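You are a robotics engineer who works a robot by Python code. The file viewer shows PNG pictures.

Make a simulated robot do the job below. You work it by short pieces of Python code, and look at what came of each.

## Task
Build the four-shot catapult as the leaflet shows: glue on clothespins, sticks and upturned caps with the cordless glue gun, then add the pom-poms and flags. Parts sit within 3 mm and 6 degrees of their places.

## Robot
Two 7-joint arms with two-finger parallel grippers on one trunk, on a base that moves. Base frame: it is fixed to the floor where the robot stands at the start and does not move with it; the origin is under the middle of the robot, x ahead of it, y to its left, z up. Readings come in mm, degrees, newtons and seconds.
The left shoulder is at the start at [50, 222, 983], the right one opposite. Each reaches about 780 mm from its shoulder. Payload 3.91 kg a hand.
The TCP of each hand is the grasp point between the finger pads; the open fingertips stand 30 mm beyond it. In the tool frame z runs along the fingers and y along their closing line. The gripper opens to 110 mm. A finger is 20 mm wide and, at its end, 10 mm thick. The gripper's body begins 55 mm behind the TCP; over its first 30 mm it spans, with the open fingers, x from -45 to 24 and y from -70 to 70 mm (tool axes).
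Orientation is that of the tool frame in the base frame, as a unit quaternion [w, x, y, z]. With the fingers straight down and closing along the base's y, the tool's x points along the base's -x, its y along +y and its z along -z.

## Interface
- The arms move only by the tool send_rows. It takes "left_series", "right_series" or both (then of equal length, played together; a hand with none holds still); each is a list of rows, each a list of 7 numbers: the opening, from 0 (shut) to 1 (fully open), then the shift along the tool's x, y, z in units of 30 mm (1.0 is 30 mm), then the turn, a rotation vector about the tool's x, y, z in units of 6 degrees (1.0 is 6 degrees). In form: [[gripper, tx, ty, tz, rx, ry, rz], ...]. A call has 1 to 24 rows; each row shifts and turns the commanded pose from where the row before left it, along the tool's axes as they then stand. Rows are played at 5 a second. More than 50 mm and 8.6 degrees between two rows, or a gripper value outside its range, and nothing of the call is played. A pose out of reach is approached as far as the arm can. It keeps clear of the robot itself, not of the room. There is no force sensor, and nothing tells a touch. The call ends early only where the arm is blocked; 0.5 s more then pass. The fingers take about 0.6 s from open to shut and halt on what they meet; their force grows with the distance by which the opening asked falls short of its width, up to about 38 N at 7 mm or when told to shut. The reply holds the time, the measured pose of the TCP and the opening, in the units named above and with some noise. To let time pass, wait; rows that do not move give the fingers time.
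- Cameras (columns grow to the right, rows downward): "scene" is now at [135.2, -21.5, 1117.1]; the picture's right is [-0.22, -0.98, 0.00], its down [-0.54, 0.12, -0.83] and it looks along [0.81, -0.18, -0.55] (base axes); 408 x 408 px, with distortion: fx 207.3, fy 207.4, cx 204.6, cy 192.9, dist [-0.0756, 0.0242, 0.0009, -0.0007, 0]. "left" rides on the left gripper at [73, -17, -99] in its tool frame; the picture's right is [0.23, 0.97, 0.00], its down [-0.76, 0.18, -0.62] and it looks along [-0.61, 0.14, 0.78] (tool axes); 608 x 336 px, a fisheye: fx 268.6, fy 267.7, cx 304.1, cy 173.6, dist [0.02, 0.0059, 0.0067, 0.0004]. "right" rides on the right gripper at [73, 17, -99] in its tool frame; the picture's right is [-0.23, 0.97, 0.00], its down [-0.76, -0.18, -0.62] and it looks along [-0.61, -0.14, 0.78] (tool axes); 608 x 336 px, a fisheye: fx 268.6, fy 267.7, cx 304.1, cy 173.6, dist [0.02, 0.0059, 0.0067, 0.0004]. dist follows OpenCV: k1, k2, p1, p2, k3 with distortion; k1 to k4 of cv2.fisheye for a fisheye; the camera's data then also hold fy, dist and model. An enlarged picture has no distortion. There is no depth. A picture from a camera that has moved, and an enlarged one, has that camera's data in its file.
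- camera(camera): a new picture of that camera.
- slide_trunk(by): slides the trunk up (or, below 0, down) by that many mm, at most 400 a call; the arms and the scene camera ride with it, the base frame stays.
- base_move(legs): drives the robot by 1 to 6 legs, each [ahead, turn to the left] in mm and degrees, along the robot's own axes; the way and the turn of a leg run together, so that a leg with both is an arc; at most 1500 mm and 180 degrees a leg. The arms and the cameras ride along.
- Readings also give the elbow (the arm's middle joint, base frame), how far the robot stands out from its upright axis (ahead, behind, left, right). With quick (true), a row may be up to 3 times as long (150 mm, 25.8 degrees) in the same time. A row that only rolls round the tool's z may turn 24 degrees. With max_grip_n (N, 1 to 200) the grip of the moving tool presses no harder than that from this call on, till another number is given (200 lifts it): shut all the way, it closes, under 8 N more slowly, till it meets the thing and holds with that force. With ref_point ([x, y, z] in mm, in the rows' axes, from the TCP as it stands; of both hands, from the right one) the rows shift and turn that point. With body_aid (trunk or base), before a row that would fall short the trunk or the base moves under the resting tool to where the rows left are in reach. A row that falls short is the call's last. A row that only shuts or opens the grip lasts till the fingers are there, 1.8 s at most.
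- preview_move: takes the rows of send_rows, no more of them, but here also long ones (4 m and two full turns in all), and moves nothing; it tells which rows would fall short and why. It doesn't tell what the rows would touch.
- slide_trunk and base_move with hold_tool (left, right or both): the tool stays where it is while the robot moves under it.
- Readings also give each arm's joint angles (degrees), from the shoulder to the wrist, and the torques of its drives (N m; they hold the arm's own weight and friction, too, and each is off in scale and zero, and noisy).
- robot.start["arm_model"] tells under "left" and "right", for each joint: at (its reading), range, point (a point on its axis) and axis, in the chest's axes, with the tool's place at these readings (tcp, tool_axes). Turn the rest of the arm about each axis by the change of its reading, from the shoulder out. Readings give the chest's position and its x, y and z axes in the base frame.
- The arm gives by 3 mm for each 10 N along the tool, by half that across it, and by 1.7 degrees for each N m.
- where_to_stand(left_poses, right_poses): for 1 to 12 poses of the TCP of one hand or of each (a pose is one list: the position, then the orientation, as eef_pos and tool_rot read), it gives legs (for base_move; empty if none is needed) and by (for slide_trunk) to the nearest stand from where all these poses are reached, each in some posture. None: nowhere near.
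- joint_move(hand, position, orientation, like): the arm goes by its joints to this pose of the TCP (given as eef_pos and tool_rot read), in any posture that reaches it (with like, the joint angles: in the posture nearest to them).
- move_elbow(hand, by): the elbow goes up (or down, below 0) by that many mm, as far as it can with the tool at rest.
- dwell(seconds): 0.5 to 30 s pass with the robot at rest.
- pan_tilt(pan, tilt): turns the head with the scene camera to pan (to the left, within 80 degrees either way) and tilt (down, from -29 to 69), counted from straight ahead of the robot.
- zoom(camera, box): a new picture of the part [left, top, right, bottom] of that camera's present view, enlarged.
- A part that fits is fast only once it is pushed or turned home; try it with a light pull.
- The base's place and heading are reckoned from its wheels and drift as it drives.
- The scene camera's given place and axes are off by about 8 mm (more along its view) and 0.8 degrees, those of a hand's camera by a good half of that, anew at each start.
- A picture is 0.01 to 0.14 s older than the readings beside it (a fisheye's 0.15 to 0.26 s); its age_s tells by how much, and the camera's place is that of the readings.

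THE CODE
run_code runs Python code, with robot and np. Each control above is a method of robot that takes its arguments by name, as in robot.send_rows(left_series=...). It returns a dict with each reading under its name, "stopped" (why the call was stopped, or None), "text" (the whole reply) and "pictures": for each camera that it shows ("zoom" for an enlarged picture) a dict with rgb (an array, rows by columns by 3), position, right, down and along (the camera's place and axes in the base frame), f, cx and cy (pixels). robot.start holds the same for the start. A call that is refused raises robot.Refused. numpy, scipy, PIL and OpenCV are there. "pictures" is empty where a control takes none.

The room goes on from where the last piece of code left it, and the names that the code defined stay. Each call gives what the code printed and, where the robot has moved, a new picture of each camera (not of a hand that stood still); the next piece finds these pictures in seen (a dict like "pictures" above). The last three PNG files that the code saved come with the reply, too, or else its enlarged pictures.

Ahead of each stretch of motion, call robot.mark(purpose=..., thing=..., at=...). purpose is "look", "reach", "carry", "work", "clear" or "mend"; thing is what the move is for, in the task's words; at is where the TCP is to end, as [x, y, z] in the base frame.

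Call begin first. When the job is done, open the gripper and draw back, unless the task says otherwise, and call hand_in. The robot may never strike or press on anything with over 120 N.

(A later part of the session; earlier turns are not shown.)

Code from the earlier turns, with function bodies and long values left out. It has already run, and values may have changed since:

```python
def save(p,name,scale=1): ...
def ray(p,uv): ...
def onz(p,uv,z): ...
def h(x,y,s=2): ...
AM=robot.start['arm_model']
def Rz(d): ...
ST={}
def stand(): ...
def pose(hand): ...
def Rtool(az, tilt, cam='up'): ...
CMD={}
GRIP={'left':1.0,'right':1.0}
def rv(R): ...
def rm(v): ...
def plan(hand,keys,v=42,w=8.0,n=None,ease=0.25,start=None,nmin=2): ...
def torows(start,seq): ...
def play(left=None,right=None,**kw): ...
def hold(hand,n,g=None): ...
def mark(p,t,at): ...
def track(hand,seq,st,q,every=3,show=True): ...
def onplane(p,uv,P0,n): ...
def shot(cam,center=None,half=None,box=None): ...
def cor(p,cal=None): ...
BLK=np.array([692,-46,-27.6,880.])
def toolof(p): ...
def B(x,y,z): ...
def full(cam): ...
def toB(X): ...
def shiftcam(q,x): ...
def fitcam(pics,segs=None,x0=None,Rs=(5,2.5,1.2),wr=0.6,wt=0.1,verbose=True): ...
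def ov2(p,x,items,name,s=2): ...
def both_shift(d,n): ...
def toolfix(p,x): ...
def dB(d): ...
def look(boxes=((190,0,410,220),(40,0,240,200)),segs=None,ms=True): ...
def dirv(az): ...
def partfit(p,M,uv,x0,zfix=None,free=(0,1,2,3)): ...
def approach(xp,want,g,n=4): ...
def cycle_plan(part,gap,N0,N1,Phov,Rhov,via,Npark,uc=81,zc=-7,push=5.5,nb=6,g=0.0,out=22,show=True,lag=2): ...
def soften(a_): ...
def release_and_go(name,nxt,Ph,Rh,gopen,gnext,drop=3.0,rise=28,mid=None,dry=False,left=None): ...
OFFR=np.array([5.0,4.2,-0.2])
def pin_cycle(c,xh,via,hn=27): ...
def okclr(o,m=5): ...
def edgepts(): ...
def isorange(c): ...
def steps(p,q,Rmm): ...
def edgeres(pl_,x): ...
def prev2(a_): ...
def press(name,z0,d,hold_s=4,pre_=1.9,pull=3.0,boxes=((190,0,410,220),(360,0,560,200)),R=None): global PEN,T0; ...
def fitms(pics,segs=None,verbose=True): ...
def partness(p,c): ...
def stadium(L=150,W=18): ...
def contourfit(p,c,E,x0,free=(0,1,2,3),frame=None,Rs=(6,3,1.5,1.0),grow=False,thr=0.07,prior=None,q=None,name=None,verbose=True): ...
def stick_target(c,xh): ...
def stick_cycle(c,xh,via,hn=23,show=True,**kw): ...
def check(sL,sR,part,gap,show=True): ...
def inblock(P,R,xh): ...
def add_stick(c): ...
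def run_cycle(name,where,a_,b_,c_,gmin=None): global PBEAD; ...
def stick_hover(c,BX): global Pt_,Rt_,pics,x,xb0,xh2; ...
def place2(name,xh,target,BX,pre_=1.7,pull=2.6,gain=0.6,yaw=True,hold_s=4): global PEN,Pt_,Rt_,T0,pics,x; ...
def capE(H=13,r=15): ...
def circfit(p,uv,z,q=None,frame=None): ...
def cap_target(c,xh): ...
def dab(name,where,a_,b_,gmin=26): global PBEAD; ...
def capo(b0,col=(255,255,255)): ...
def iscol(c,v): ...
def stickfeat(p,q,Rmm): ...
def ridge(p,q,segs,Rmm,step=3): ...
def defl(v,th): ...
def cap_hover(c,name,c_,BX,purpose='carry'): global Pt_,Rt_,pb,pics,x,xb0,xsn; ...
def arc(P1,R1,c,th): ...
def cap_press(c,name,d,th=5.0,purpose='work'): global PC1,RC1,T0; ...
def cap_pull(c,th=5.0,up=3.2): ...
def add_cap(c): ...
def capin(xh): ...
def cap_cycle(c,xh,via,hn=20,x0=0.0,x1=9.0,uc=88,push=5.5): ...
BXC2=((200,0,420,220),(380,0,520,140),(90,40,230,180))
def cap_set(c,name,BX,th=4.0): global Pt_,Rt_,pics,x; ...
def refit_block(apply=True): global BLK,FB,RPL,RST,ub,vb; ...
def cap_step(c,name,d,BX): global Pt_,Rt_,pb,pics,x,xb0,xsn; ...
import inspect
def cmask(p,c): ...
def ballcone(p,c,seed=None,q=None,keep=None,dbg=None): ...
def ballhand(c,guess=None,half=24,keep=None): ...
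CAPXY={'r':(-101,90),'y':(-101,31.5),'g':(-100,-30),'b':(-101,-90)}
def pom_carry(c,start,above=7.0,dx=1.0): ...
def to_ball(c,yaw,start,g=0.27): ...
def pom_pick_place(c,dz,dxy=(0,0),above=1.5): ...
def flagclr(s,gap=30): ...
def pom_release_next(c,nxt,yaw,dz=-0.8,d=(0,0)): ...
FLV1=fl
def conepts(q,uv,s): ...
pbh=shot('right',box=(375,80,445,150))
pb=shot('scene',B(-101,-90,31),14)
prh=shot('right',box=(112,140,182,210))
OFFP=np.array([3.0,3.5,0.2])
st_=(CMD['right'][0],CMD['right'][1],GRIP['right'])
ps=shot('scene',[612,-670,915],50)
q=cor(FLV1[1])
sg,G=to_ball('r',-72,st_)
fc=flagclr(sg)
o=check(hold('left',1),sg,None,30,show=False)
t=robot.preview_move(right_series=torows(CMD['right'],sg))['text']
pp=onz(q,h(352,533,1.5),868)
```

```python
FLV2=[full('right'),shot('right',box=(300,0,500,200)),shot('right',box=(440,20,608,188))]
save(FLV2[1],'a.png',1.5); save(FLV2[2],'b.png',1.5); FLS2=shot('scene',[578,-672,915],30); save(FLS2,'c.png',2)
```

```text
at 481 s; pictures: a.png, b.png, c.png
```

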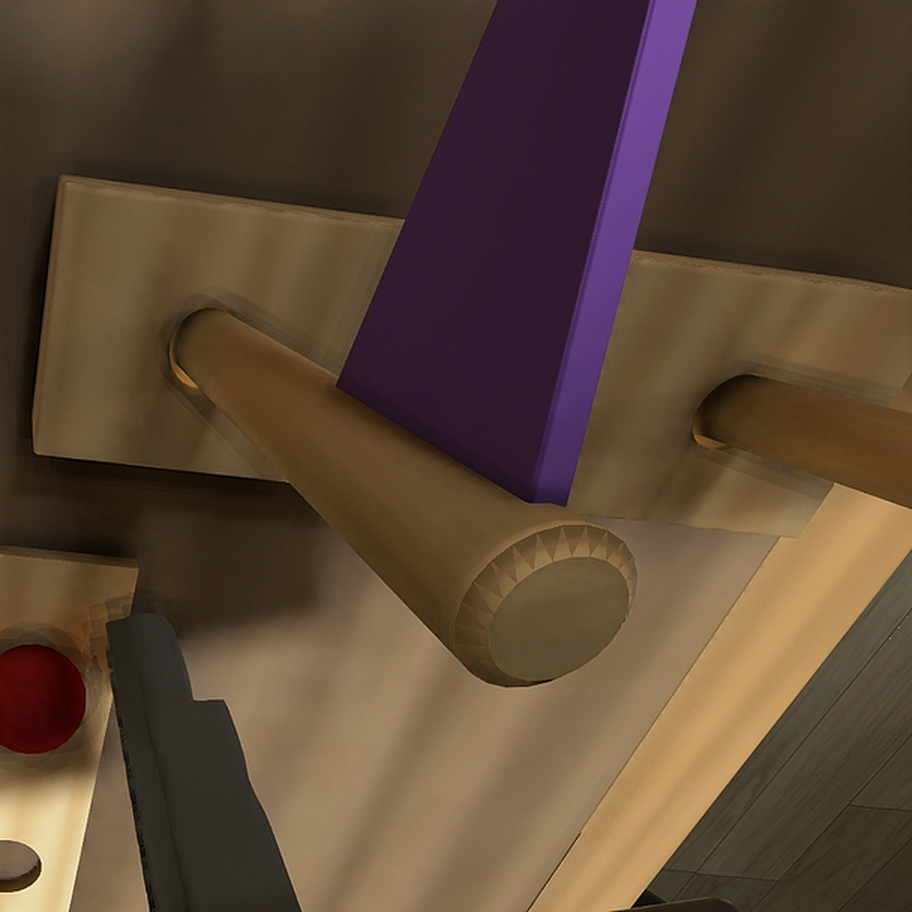

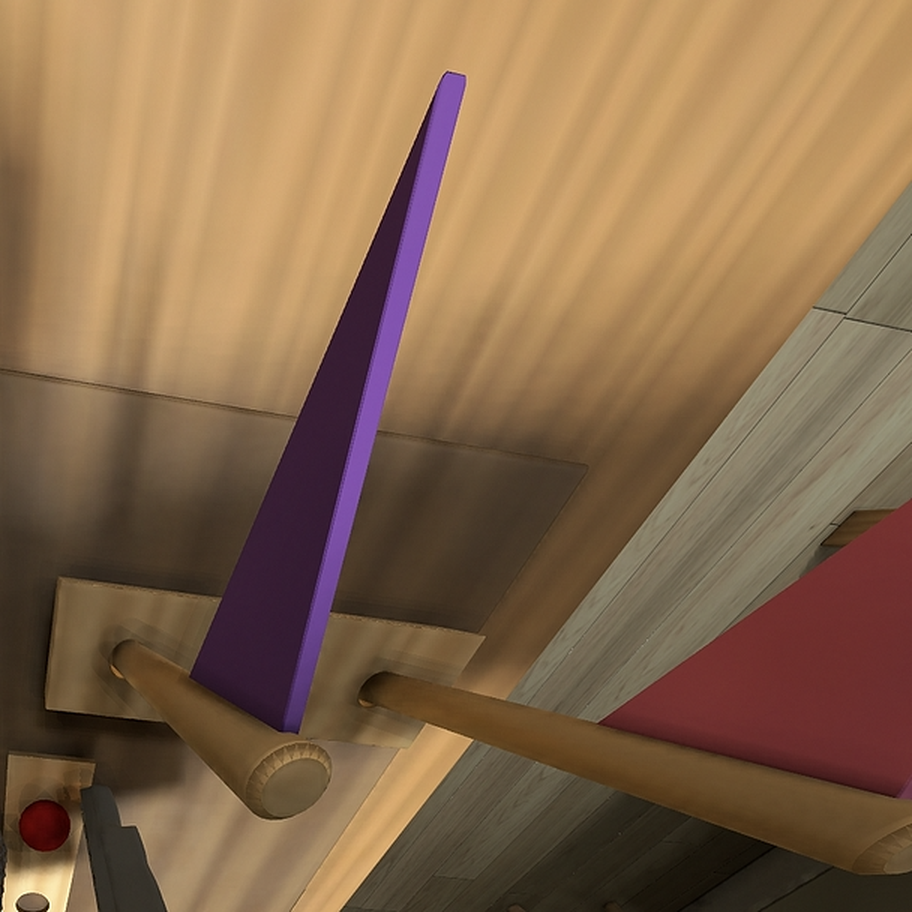

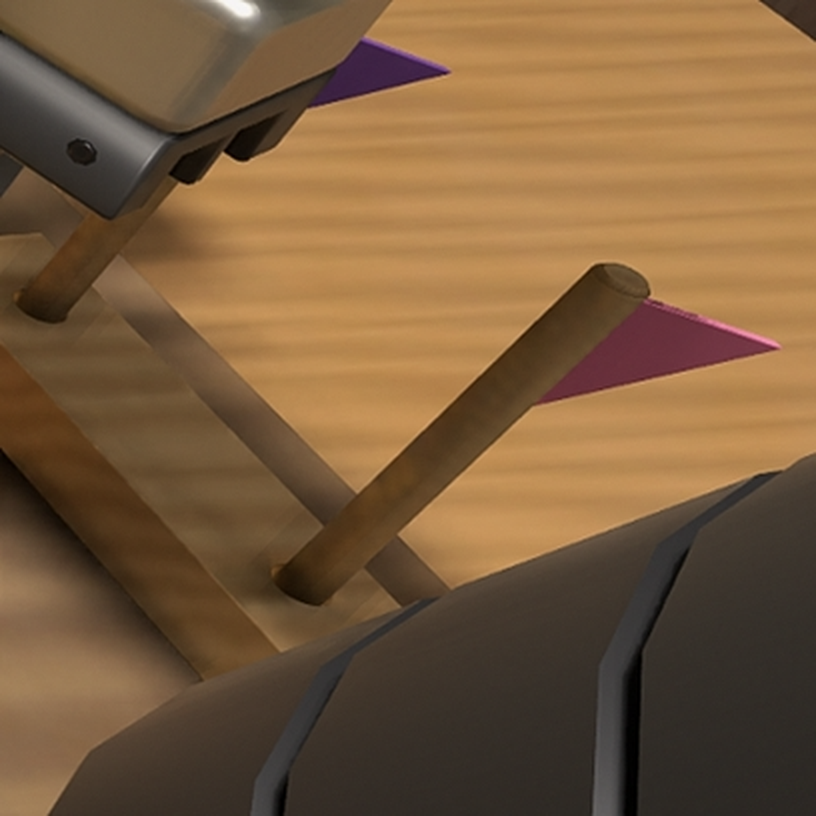

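```python
CAPXY['r']=(-102.4,90.2)
P0,R0c=CMD['right']; F=R0c@np.diag([1,-1,-1.]); P1=P0+F@np.array([0,-1.0,0.8])
sc,T=pom_carry('r',(P1,R0c,.145),above=1.0,dx=1.7); print(np.round(flagclr(sc,18)[:8]))
if flagclr(sc,18).min()>15: pom_pick_place('r',0.8,dxy=(0,-1.0),above=1.0)
```

```text
[ 26.  34.  59.  93. 123. 153. 185. 218.]
[ 28.  46.  65.  79.  89.  93.  95.  97.  99. 100.  84.  68.  50.  49.  49.  47.  40.  27.  19.  10.   3.   0.] 40.32240124959305
Traceback (most recent call last):
  File "code227", line 4, in <module>
    if flagclr(sc,18).min()>15: pom_pick_place('r',0.8,dxy=(0,-1.0),above=1.0)
                                ~~~~~~~~~~~~~~^^^^^^^^^^^^^^^^^^^^^^^^^^^^^^^^
  File "code214", line 6, in pom_pick_place
    t=robot.preview_move(right_series=torows(CMD['right'],cl+sc))['text']; print(t)
      ~~~~~~~~~~~~~~~~~~^^^^^^^^^^^^^^^^^^^^^^^^^^^^^^^^^^^^^^^^^
Refused: the rows must be a list of 1 to 24 entries
at 481 s; pictures: none, as the robot has not moved
```

```python
def pv(s,hand='right'):
    st=int(np.ceil(len(s)/24)); return robot.preview_move(**{hand+'_series':torows(CMD[hand],s[::-1][::st][::-1])})['text']
src=inspect.getsource(pom_pick_place).replace("robot.preview_move(right_series=torows(CMD['right'],cl+sc))['text']","pv(cl+sc)"); exec(src)
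pom_pick_place('r',0.8,dxy=(0,-1.0),above=1.0)
```

```text
[ 28.  46.  65.  79.  89.  93.  95.  97.  99. 100.  84.  68.  50.  49.  49.  47.  40.  27.  19.  10.   3.   0.] 40.32240124959305
every row is in reach
right t 482.3 at [ 662.4 -600.4  887.1] err [-2.55 -4.59 -0.6 ] rot err [-0.1 -0.1 -0. ] gap 17.9 q [108.9, 122.7, -111.5, 99.6, -100.9, 86.3, 83.7] elb [375.4, -636.6, 1100.6]
r ball world [ 661.55 -601.05  861.79] in hand [  0.64  -0.34 -25.92] mad 1.03
right t 487.0 at [640.2  78.  943. ] err [-3.61 -2.23 -1.47] rot err [0.  0.1 0.2] gap 17.9 q [94.7, 8.6, -102.8, 65.9, -80.6, 80.9, 115.7] elb [613.7, -206.8, 1175.2]
fit 107 [-6.35  1.93  2.4  -0.89 -1.99 -1.09]
TCP in block [-102.81   88.76   65.19] rot [ 0.12 -0.41 -0.07] cmd [-95.7  94.4  64.6]
ball in block [-101.98   88.47   39.28   -0.07   -0.41    0.12]
at 487 s; pictures: scene, right, a.png, b.png, c.png
```

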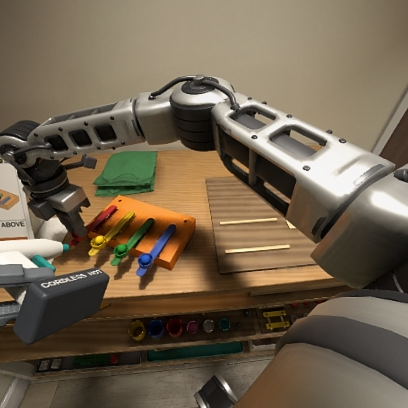

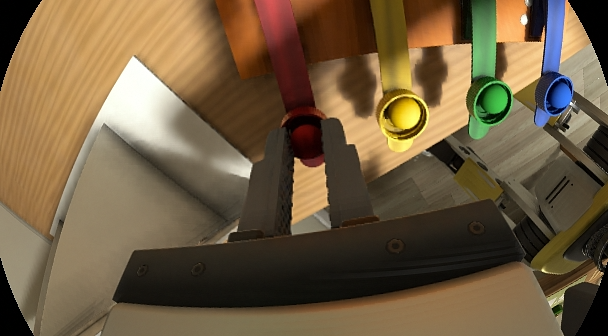

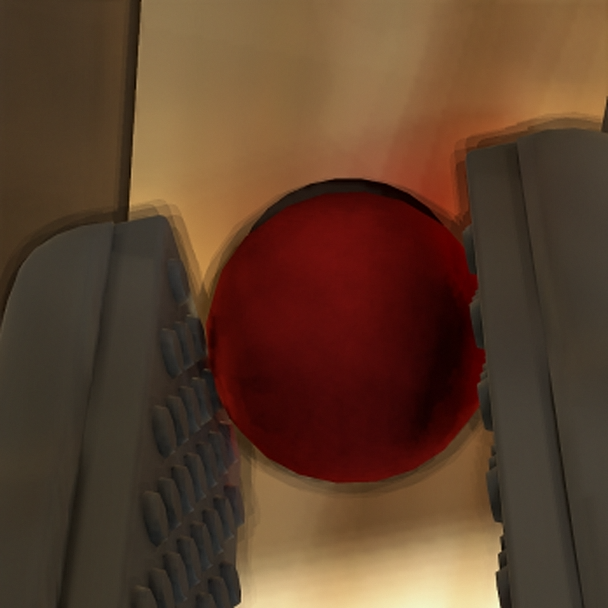

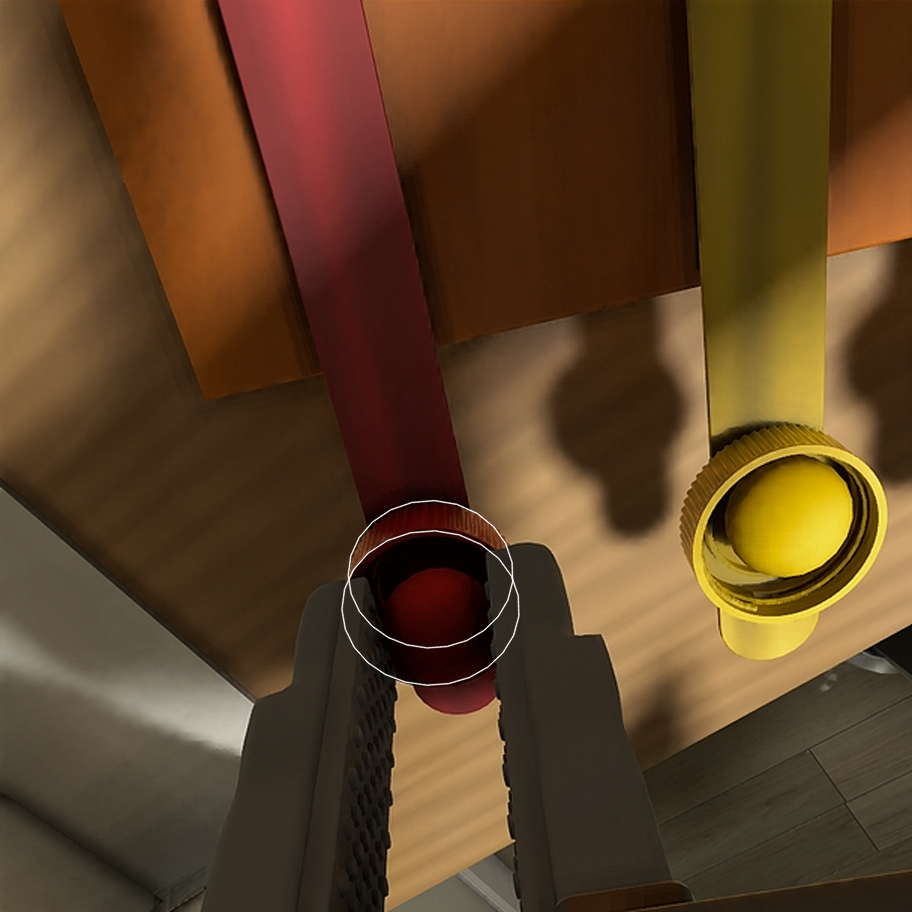

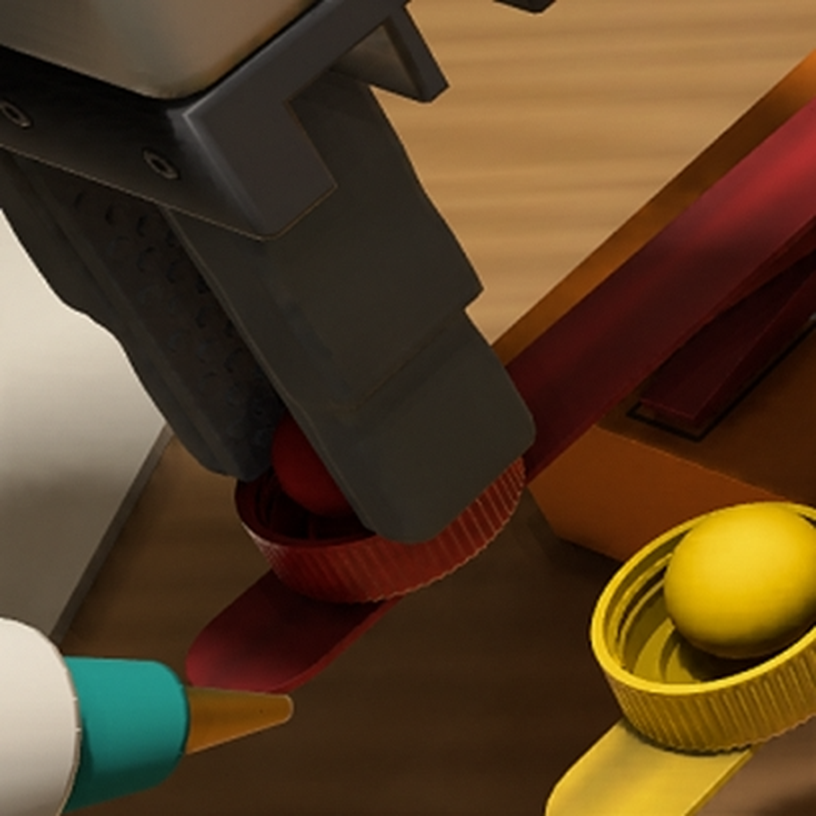

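```python
print(AM['right']['range'], AM['left']['range'])
def tri2(obs):
    A=np.zeros((3,3)); b=np.zeros(3); L=[]
    for q,u in obs:
        v=ray(q,u); v=v/np.linalg.norm(v); M=np.eye(3)-np.outer(v,v); A+=M; b+=M@np.array(q['position']); L.append((M,np.array(q['position'])))
    X=np.linalg.solve(A,b); return X,[round(float(np.linalg.norm(M@(X-o))),2) for M,o in L]
q1,q2,q3,qs=cor(FLV1[1]),cor(FLV2[1]),cor(FLV2[2]),cor(FLS2)
print('purple tip',tri2([(q3,h(455,73,1.5)),(qs,h(452,71))]))
print('purple base',tri2([(q1,h(354,531,1.5)),(q2,h(207,347,1.5)),(qs,h(43,304))]))
print('pink base',tri2([(q1,h(490,692,1.5)),(q2,h(738,411,1.5)),(qs,h(301,583))]))
print('pink top',tri2([(q3,h(918,852,1.5)),(qs,h(625,279))]))
for z in (946,950,954): print(z,onz(q2,h(559,618,1.5),z),onz(qs,h(625,279),z),'pink tip',onz(qs,h(782,347),z-16))
```

```text
[[-66.0, 170.0], [-23.0, 147.0], [-147.0, 147.0], [2.0, 144.0], [-164.0, 164.0], [-115.0, 115.0], [-172.0, 172.0]] [[-66.0, 170.0], [-23.0, 147.0], [-147.0, 147.0], [2.0, 144.0], [-164.0, 164.0], [-115.0, 115.0], [-172.0, 172.0]]
purple tip (array([ 647.32, -707.03,  929.3 ]), [1.2, 1.2])
purple base (array([ 648.39, -657.59,  866.26]), [0.43, 1.05, 0.68])
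pink base (array([ 577.91, -656.86,  866.66]), [0.85, 1.98, 1.33])
pink top (array([ 576.99, -661.25,  951.28]), [1.5, 1.5])
946 [ 642.59 -660.28  946.  ] [ 580.91 -666.56  946.  ] pink tip [ 576.3  -703.07  930.  ]
950 [ 645.52 -661.99  950.  ] [ 577.75 -660.69  950.  ] pink tip [ 573.34 -697.06  934.  ]
954 [ 648.45 -663.69  954.  ] [ 574.6  -654.83  954.  ] pink tip [ 570.39 -691.04  938.  ]
at 487 s; pictures: none, as the robot has not moved
```

```python
FLG={'purple':(np.array([648.4,-657.6,866.3]),np.array([646.8,-662.4,951.2]),-89.0),'pink':(np.array([577.9,-656.9,866.5]),np.array([577.0,-661.2,951.2]),-90.0)}
OFFF=np.array([2.6,4.0,0.3])
P0,R0c=CMD['right']; Pl=P0+dB([0.5,0.8,-0.9]); rel=[(Pl,R0c,0.145),(Pl,R0c,0.2),(Pl,R0c,0.24),(Pl,R0c,0.24)]
Rg=Rtool(-89,-3.2,'up'); G=np.array([647.3,-662.6,955.2])+OFFF; d=G-Pl; dR=rv(Rg@R0c.T); up=-Rg[:,2]
sg=plan('right',[(Pl+[0,0,18],R0c,.24),(np.r_[(Pl+.15*d)[:2],Pl[2]+45],rm(.1*dR)@R0c,.24),(np.r_[(Pl+.8*d)[:2],1018],rm(.85*dR)@R0c,.24),(G+up*44+[0,6,0],Rg,.24),(G+up*18,Rg,.24),(G,Rg,.24)],start=rel[-1])
o=check(hold('left',1),sg,None,27,show=False); print(len(sg),np.round(o[:,1]),o[:,3:].min(),np.round(flagclr(sg,26)))
q,w=track('right',sg,stand(),ST['right_joint angles'],every=5); print(pv(rel+sg))
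# reach at the two holes
for yb in (-105,105):
    T=B(50,yb,90); q_,w=track('right',plan('right',[(T,Rtool(62.7,0,'up'),.1)]),stand(),ST['right_joint angles'],show=False); print(T,np.round(q_),round(w,1))
```

```text
24 [ 12.  25.  35.  44.  55.  65.  70.  74.  81. 100. 117. 139. 141. 143. 144. 145. 145. 145. 144. 140. 134. 122.  94.  83.] 43.40312398830967 [663. 659. 628. 583. 543. 505. 467. 430. 393. 357. 323. 289. 258. 228. 202. 179. 162. 129.  89.  49.  23.  13.   9.   9.]
[645.51 -43.89 990.09] [ 103   33 -103   97  -80   83  129] 0.0 [ 647.9 -332.3 1209.5]
[ 646.8  -225.43 1006.89] [ 109   70 -104  122  -81   89  136] 0.0 [ 598.37 -513.99 1191.39]
[ 648.1  -408.59 1016.47] [105 106 -91 125 -84 102 122] 0.0 [ 460.63 -623.93 1139.59]
[ 649.6  -605.1  1012.74] [ 83 125 -79 101 -82  94  95] 0.0 [ 363.71 -642.8  1179.01]
[ 649.9 -658.6  955.5] [ 77 125 -89  91 -79  80  87] 0.0 [ 366.53 -641.42 1191.94]
every row is in reach
[ 681.77 -163.8   969.87] [  99.   56. -100.  109.  -86.   86.   22.] 0.0
[778.13  22.79 969.87] [ 93.  12. -98.  42. -82.  88.  -1.] 0.0
at 487 s; pictures: scene
```

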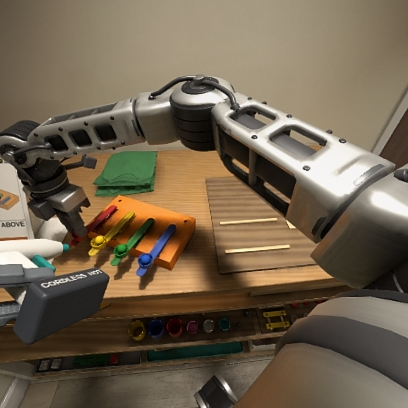

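```python
mark('clear','red pom-pom',Pl-dB(OFFR)); play(right=rel)
mark('reach','purple flag',G-OFFF); play(right=sg)
pa=shot('right',box=(190,0,430,240)); save(pa,'a.png',1.5); save(shot('scene',B(-60,20,30),64),'b.png',2); ps=shot('scene',[647,-672,915],30); save(ps,'c.png',2)
```

```text
right t 487.8 at [640.7  78.8 942.6] err [-3.93 -1.91 -0.97] rot err [0.1 0.2 0.1] gap 26.8 q [94.5, 8.6, -102.8, 65.5, -80.6, 80.8, 115.4] elb [614.7, -207.3, 1175.0]
right t 493.0 at [ 647.4 -660.3  956.4] err [-2.5 -1.7  0.9] rot err [-0.3 -0.   0.3] gap 26.8 q [91.1, 124.2, -91.1, 90.2, -87.7, 89.8, 87.1] elb [362.0, -642.5, 1146.1]
at 493 s; pictures: scene, right, a.png, b.png, c.png
```

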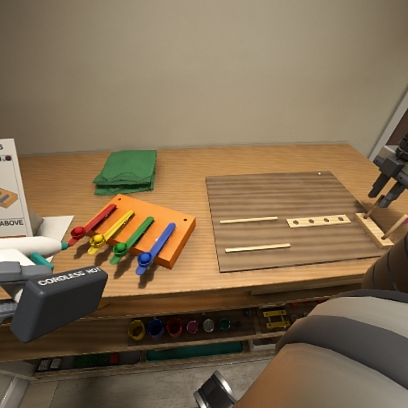

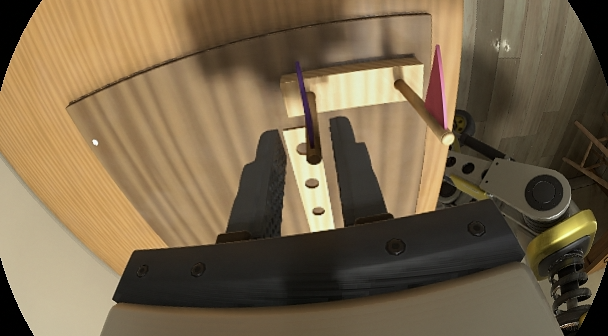

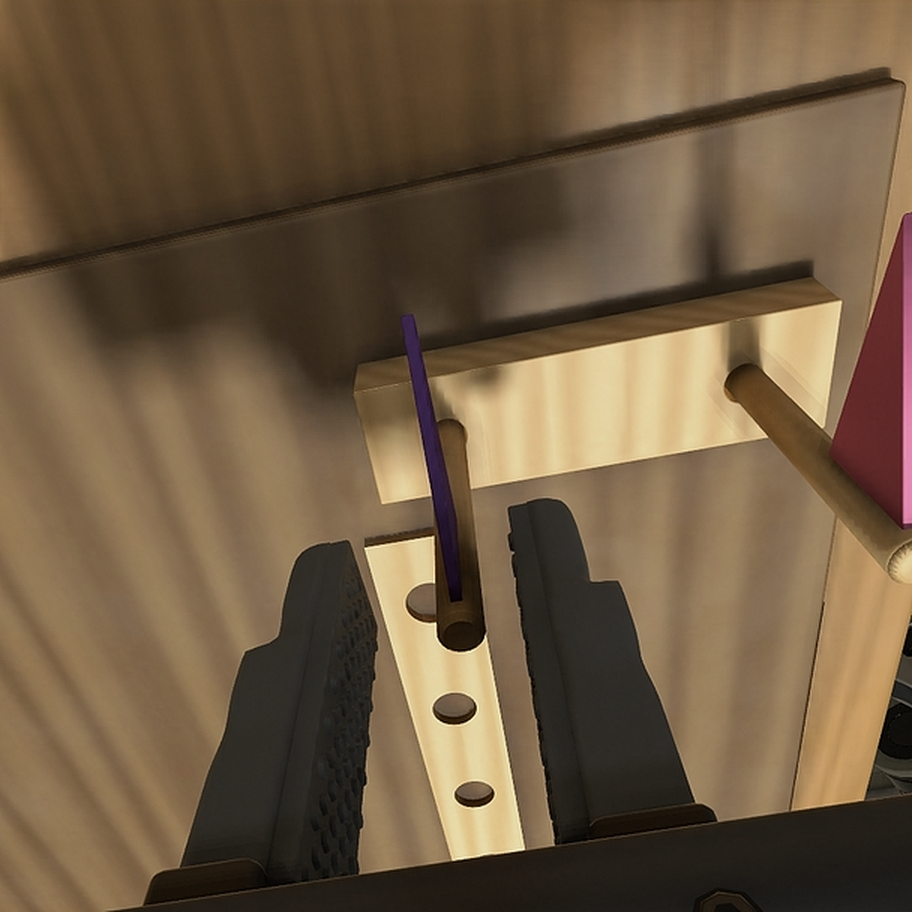

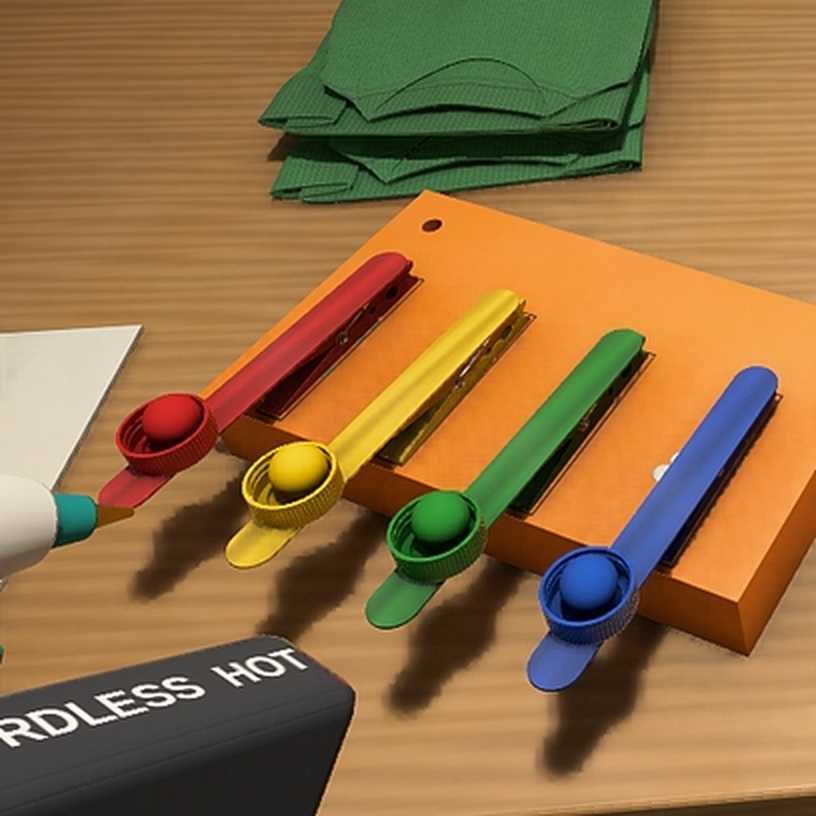

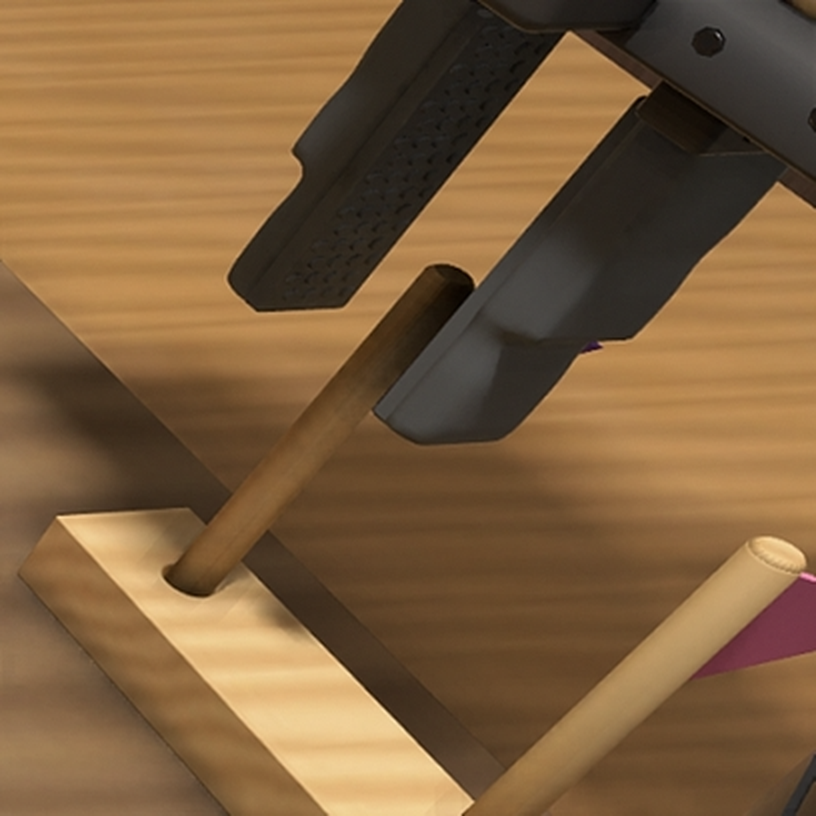

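```python
qa,qs=cor(pa),cor(ps); P,R=toolof(pa); F=R@np.diag([1,-1,-1.])
for nm,u1,u2 in (('top',(461,633),(450,278)),('base',(452,433),(192,580)),('tip',(408,316),(603,346))):
    X,e=tri2([(qa,h(*u1,1.5)),(qs,h(*u2))]); print(nm,X,e,'hand',(X-P)@F)
for nm,u1,z in (('top',(461,633),951.2),('base',(452,433),866.3),('tip',(408,316),929.3)): X=onz(qa,h(*u1,1.5),z); print(nm,X,(X-P)@F)
pz=shot('right',box=(270,60,380,170)); save(pz,'a.png',1.5); FLV3=[pa,pz,shot('right',box=(380,40,490,150))]; save(FLV3[2],'b.png',1.5)
```

```text
top [ 646.14 -661.47  949.19] [2.0, 2.0] hand [ 0.13 -1.88 -7.35]
base [ 646.32 -657.34  866.5 ] [2.64, 2.64] hand [ -0.02  -1.74 -90.15]
tip [ 645.65 -705.52  929.02] [1.85, 1.85] hand [ 45.08  -3.46 -25.38]
top [ 644.15 -664.3   951.2 ] [ 2.82 -3.93 -5.21]
base [ 643.98 -658.61  866.3 ] [  1.2   -4.12 -90.28]
tip [ 643.97 -706.5   929.3 ] [ 46.    -5.17 -25.05]
at 493 s; pictures: a.png, b.png
```

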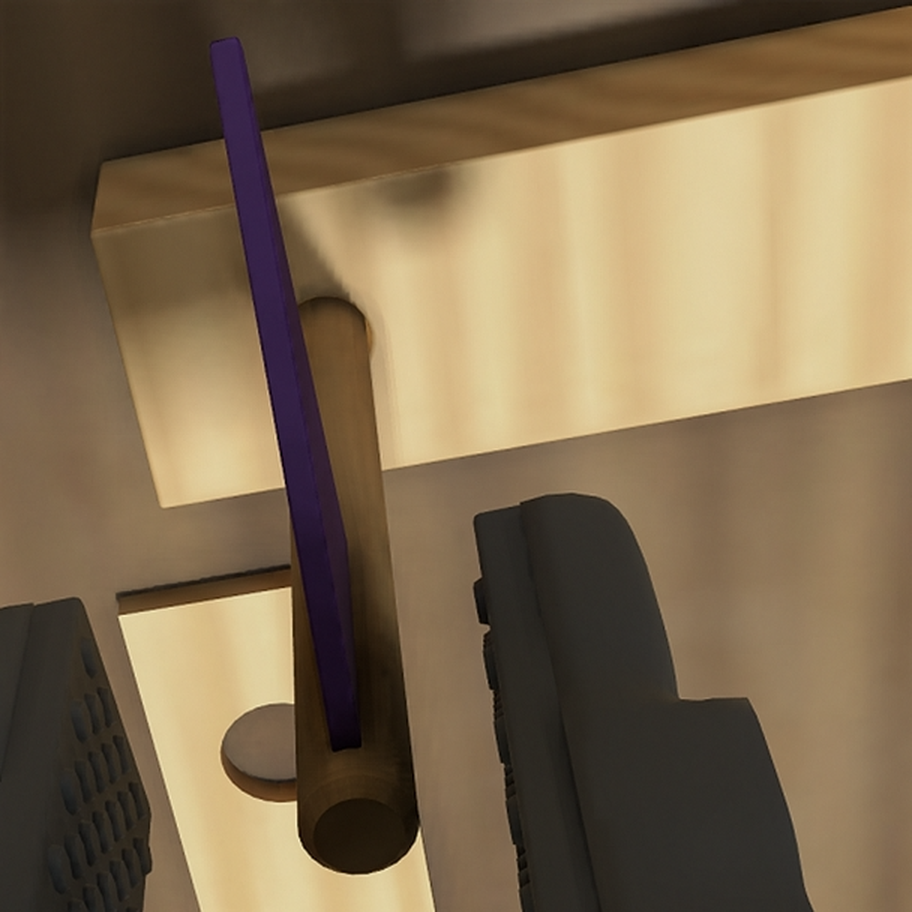

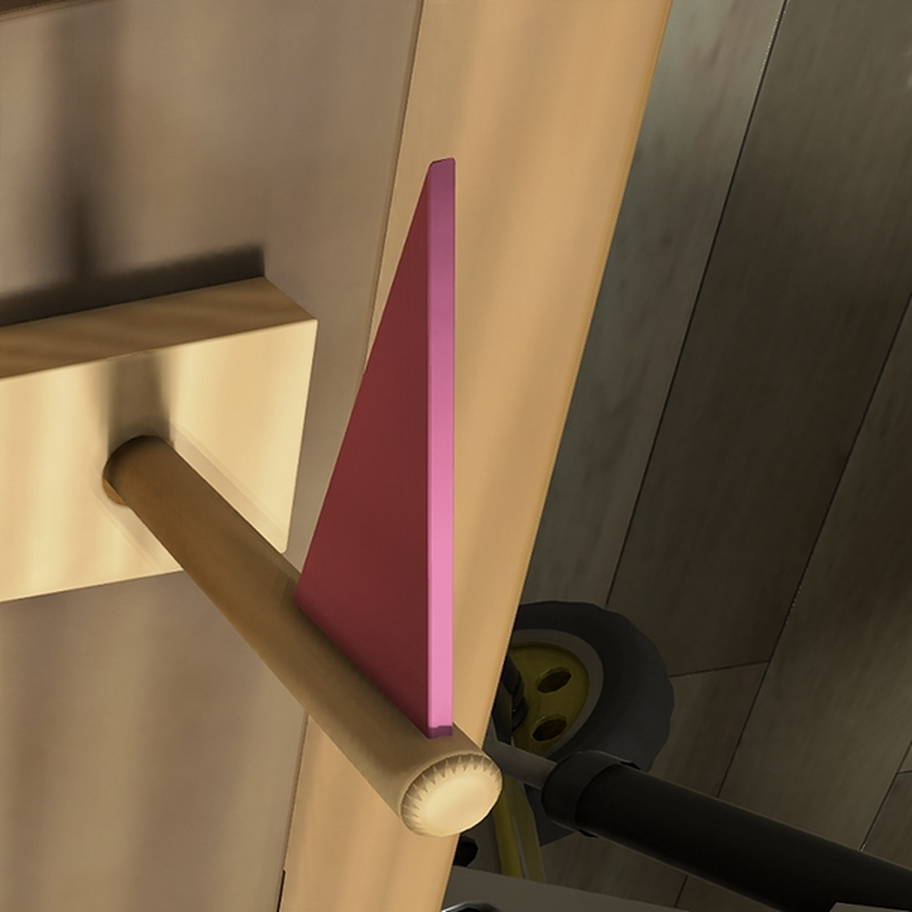

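```python
qz=cor(pz); P,R=toolof(pz); F=R@np.diag([1,-1,-1.]); o=qz['position']
def width(u1,u2):
    a,b=ray(qz,h(*u1,1.5)),ray(qz,h(*u2,1.5)); return (a+b)/np.linalg.norm(a+b),np.arccos(a@b)/2
for nm,u1,u2,z in (('top',(297,822),(419,816),950),('base',(299,332),(368,326),866.3)):
    m,al=width(u1,u2); X=o+m*(z-o[2])/m[2]; print(nm,(X-P)@F,'r',np.linalg.norm(X-o)*np.sin(al), 'r=4:',(o+m*4/np.sin(al)-P)@F)
for z in (948,950,951.2): print('top face',(onz(qz,h(359,835,1.5),z)-P)@F)
print(P, pose('right')[0], CMD['right'][0])
q3=cor(FLV3[2]); print('pink',onz(q3,h(447,805,1.5),951.2),onz(q3,h(143,468,1.5),866.3),onz(q3,h(442,160,1.5),929.3))
```

```text
top [ 2.65 -3.92 -6.42] r 3.942418498903079 r=4: [ 1.55 -3.75 -7.99]
base [  1.53  -3.95 -90.27] r 3.3610801179254777 r=4: [ -13.     -1.8  -126.63]
top face [-0.14 -3.51 -8.55]
top face [ 1.34 -3.74 -6.48]
top face [ 2.22 -3.87 -5.24]
[ 648.01 -661.64  956.54] [ 647.4 -660.3  956.4] [ 649.9 -658.6  955.5]
pink [ 575.68 -663.37  951.2 ] [ 574.81 -657.6   866.3 ] [ 574.43 -706.35  929.3 ]
at 493 s; pictures: none, as the robot has not moved
```

```python
GF=0.035
P0,R0c=CMD['right']; Fh=R0c@np.diag([1,-1,-1.]); P1=P0+Fh@np.array([1.5,-3.8,-2.2]); R1=Rz(-1.5)@R0c
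cl=[(P0+(P1-P0)*.7,R1,0.2),(P1,R1,0.16),(P1,R1,GF),(P1,R1,GF),(P1,R1,GF)]
RH=Rtool(BLK[2]+90,0,'up'); T=B(50,-105,114.5)+np.array([2.4,3.6,0.3]); up=-R1[:,2]; d=T-P1; dR=rv(RH@R1.T)
sc=plan('right',[(P1+up*12+[0,.3,0],R1,GF),(P1+up*30+[0,.8,0],R1,GF),(np.r_[(P1+.1*d)[:2],1008],rm(.15*dR)@R1,GF),(np.r_[(P1+.5*d)[:2],1016],rm(.55*dR)@R1,GF),(np.r_[(P1+.95*d)[:2],1008],rm(.98*dR)@R1,GF),(T,RH,GF)],start=cl[-1],w=8.3)
print(len(sc),np.degrees(dR)); q,w=track('right',sc,stand(),ST['right_joint angles'],every=5); o=check(hold('left',1),sc,None,8,show=False); print(o[:,3:].min(),pv(cl+sc))
mark('reach','purple flag',P1-OFFF); play(right=cl)
pz=shot('right',box=(270,60,380,170)); save(pz,'a.png',1.5); save(shot('scene',[647,-672,915],30),'b.png',2)
```

```text
22 [ -1.06  -4.27 153.13]
[ 650.59 -601.27 1008.86] [ 76 125 -76 101 -79  91  74] 0.0 [ 365.59 -640.51 1193.24]
[ 660.56 -470.36 1015.36] [ 66 115 -63 117 -77  89  60] 0.0 [ 420.81 -631.3  1204.57]
[ 670.82 -335.65 1015.38] [ 59  89 -48 121 -83 100  48] 0.0 [ 533.18 -584.57 1152.65]
[ 681.52 -195.04 1008.74] [ 80  61 -68 111 -90 104  25] 0.0 [ 625.22 -469.61 1129.27]
[ 684.17 -160.2   994.67] [ 86  55 -78 107 -90  99  22] 0.0 [ 637.01 -441.49 1139.81]
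167.57831661804795 every row is in reach
right t 494.4 at [ 644.1 -664.2  954.2] err [-2.02 -4.16  0.98] rot err [-0.4 -0.4 -0.2] gap 6.6 q [91.0, 125.3, -91.3, 90.9, -87.8, 89.2, 88.6] elb [356.5, -642.9, 1148.2]
at 494 s; pictures: scene, right, a.png, b.png
```

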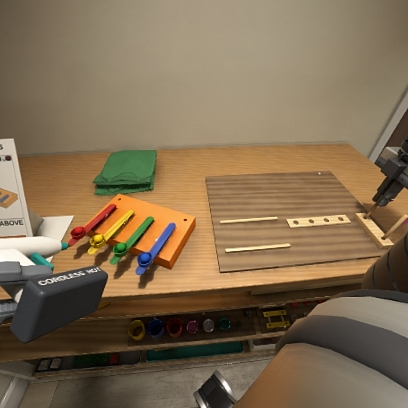

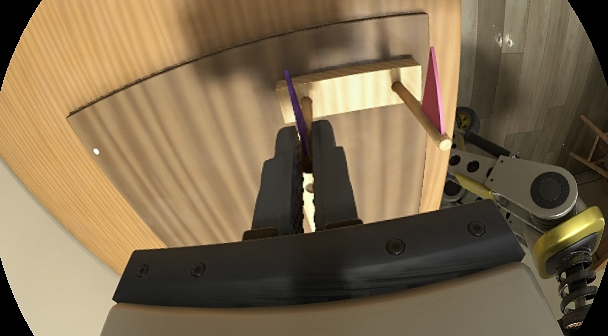

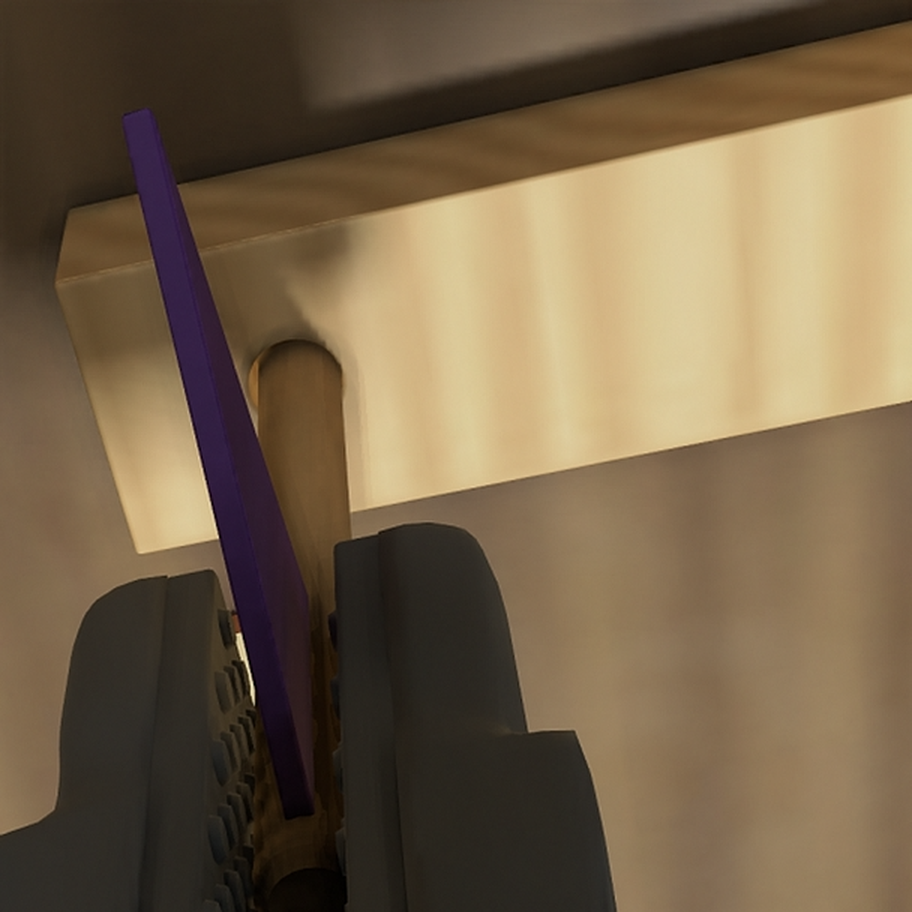

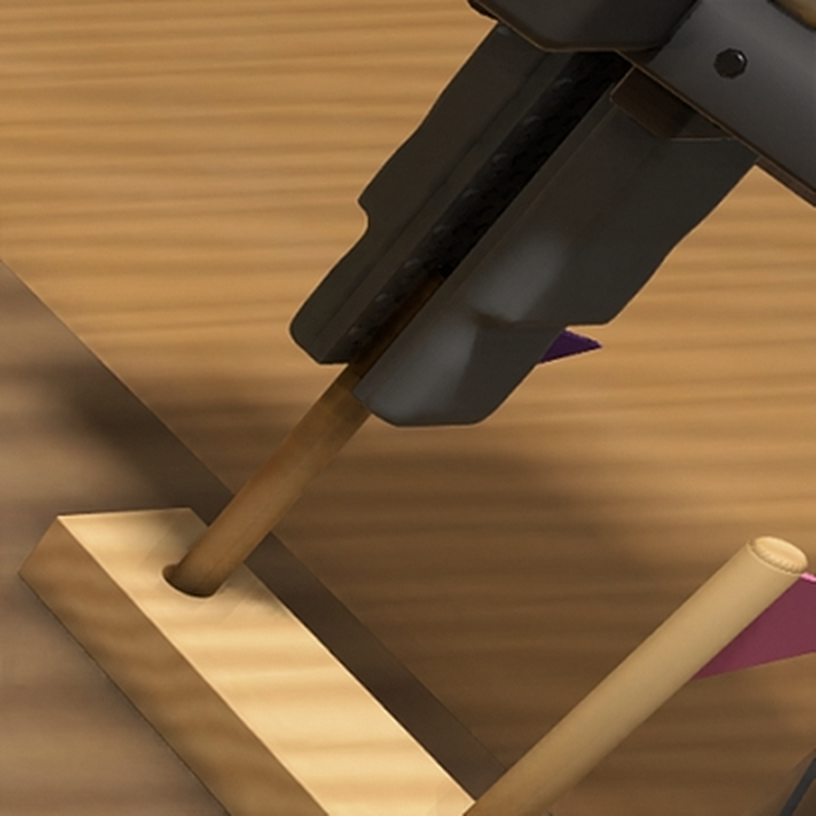

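```python
lift=plan('right',[(P1+up*12+[0,.3,0],R1,GF),(P1+up*32+[0,.8,0],R1,GF)],n=3)
mark('carry','purple flag',T-[2.4,3.6,0.3]); play(right=lift)
pz=shot('right',box=(270,60,380,170)); save(pz,'a.png',1.5); ps=shot('scene',[647,-672,915],30); save(ps,'b.png',2)
```

```text
right t 495.4 at [ 644.1 -663.4  985.9] err [-2.01 -2.37  0.73] rot err [-0.4 -0.1  0. ] gap 6.6 q [90.8, 125.1, -85.5, 90.7, -87.5, 95.0, 88.9] elb [357.3, -642.9, 1150.8]
at 495 s; pictures: scene, right, a.png, b.png
```

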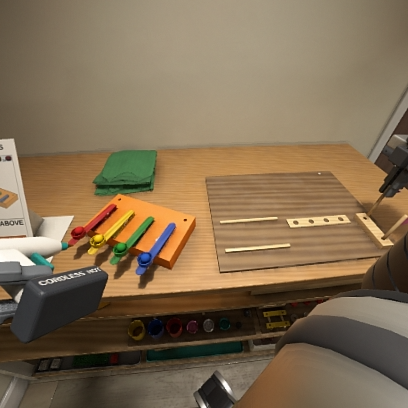

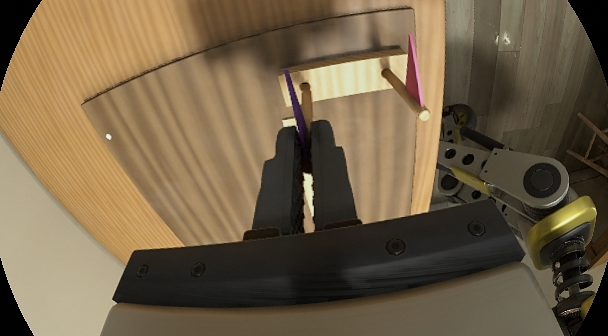

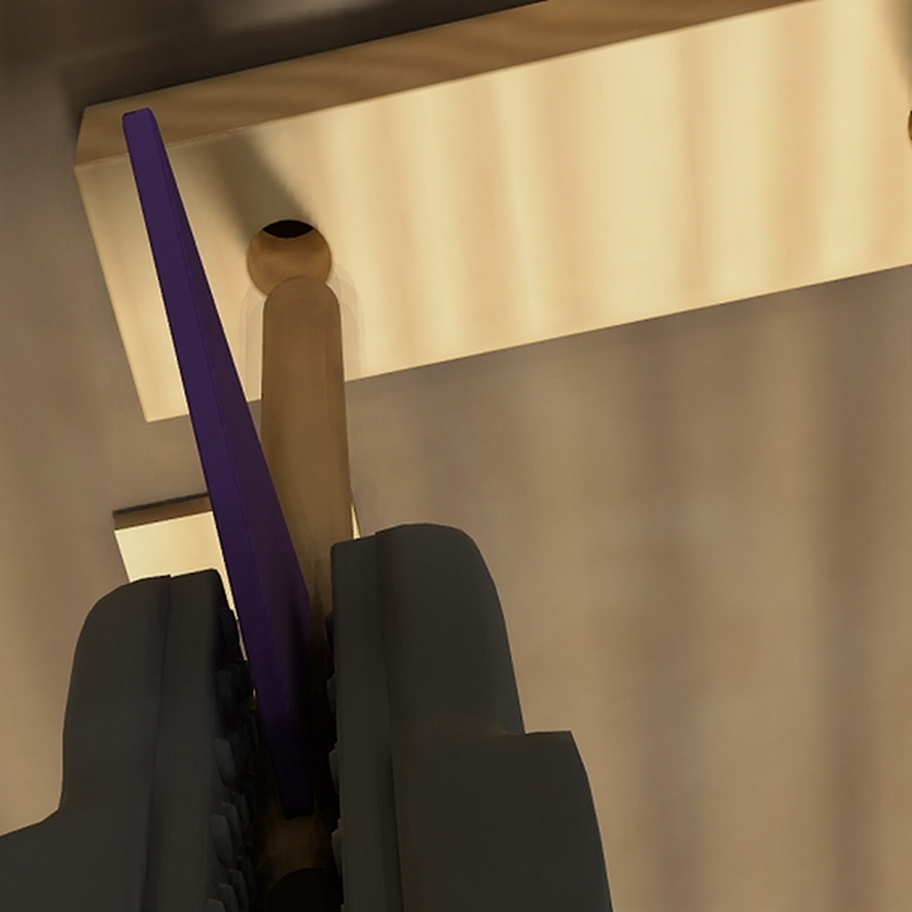

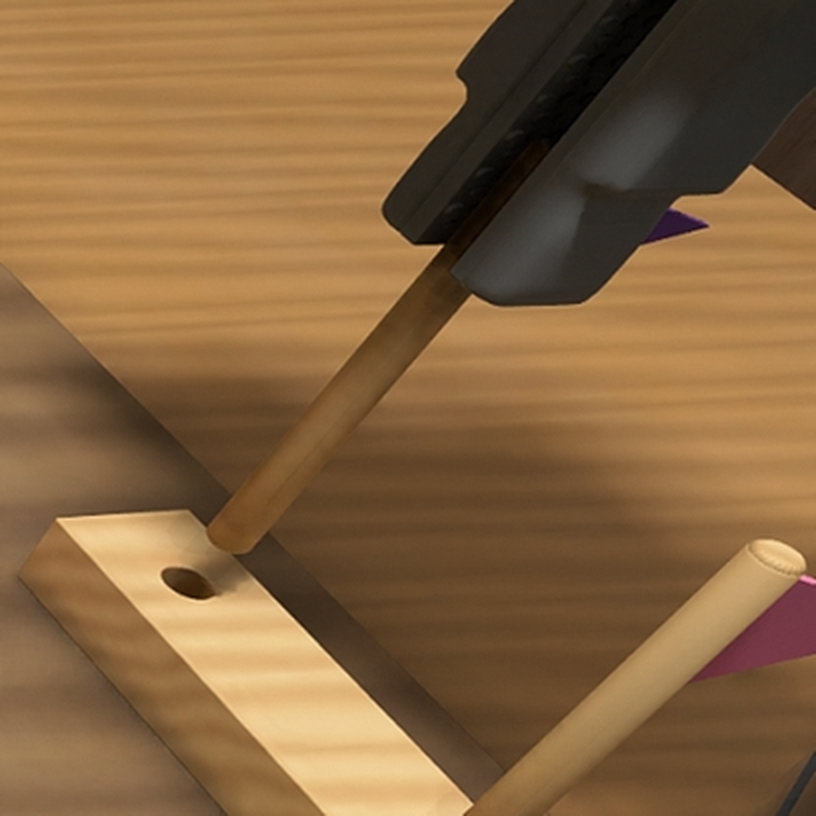

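```python
qz=cor(pz); P,R=toolof(pz); F=R@np.diag([1,-1,-1.]); o=qz['position']
m,al=width((263,318),(340,312)); print('by size',(o+m*4/np.sin(al)-P)@F)
for z in (-100,-103,-106): print(z,(onplane(qz,h(301.5,315,1.5),P+F[:,2]*z,F[:,2])-P)@F, 'tip',(onplane(qz,h(137,112,1.5),P+F[:,2]*-23,F[:,2])-P)@F)
PZ0=pz
P1,R1=CMD['right']; d=T-P1; dR=rv(RH@R1.T)
sc=plan('right',[(np.r_[(P1+.1*d)[:2],1008],rm(.15*dR)@R1,GF),(np.r_[(P1+.5*d)[:2],1016],rm(.55*dR)@R1,GF),(np.r_[(P1+.95*d)[:2],1008],rm(.98*dR)@R1,GF),(T,RH,GF)],w=8.3)
t=pv(sc); print(len(sc),t)
if 'every row' in t:
    play(right=sc)
    pz=shot('right',box=(270,60,350,140)); save(pz,'a.png',1.5); ps=shot('scene',B(50,-105,5),14); save(ps,'b.png',2); save(shot('scene',B(50,-95,60),45),'c.png',2)
```

```text
by size [  -1.74   -0.22 -103.93]
-100 [ -0.21  -0.51 -99.99] tip [ 43.86   0.73 -23.  ]
-103 [  -1.37   -0.29 -102.99] tip [ 43.86   0.73 -23.  ]
-106 [  -2.54   -0.07 -105.99] tip [ 43.86   0.73 -23.  ]
21 every row is in reach
right t 500.1 at [ 678.9 -164.3  993.9] err [-5.27 -4.1  -0.77] rot err [-0.  -0.2 -0.3] gap 6.6 q [88.4, 56.0, -82.4, 107.8, -89.0, 96.3, 21.7] elb [633.1, -446.4, 1150.4]
at 500 s; pictures: scene, right, a.png, b.png, c.png
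```

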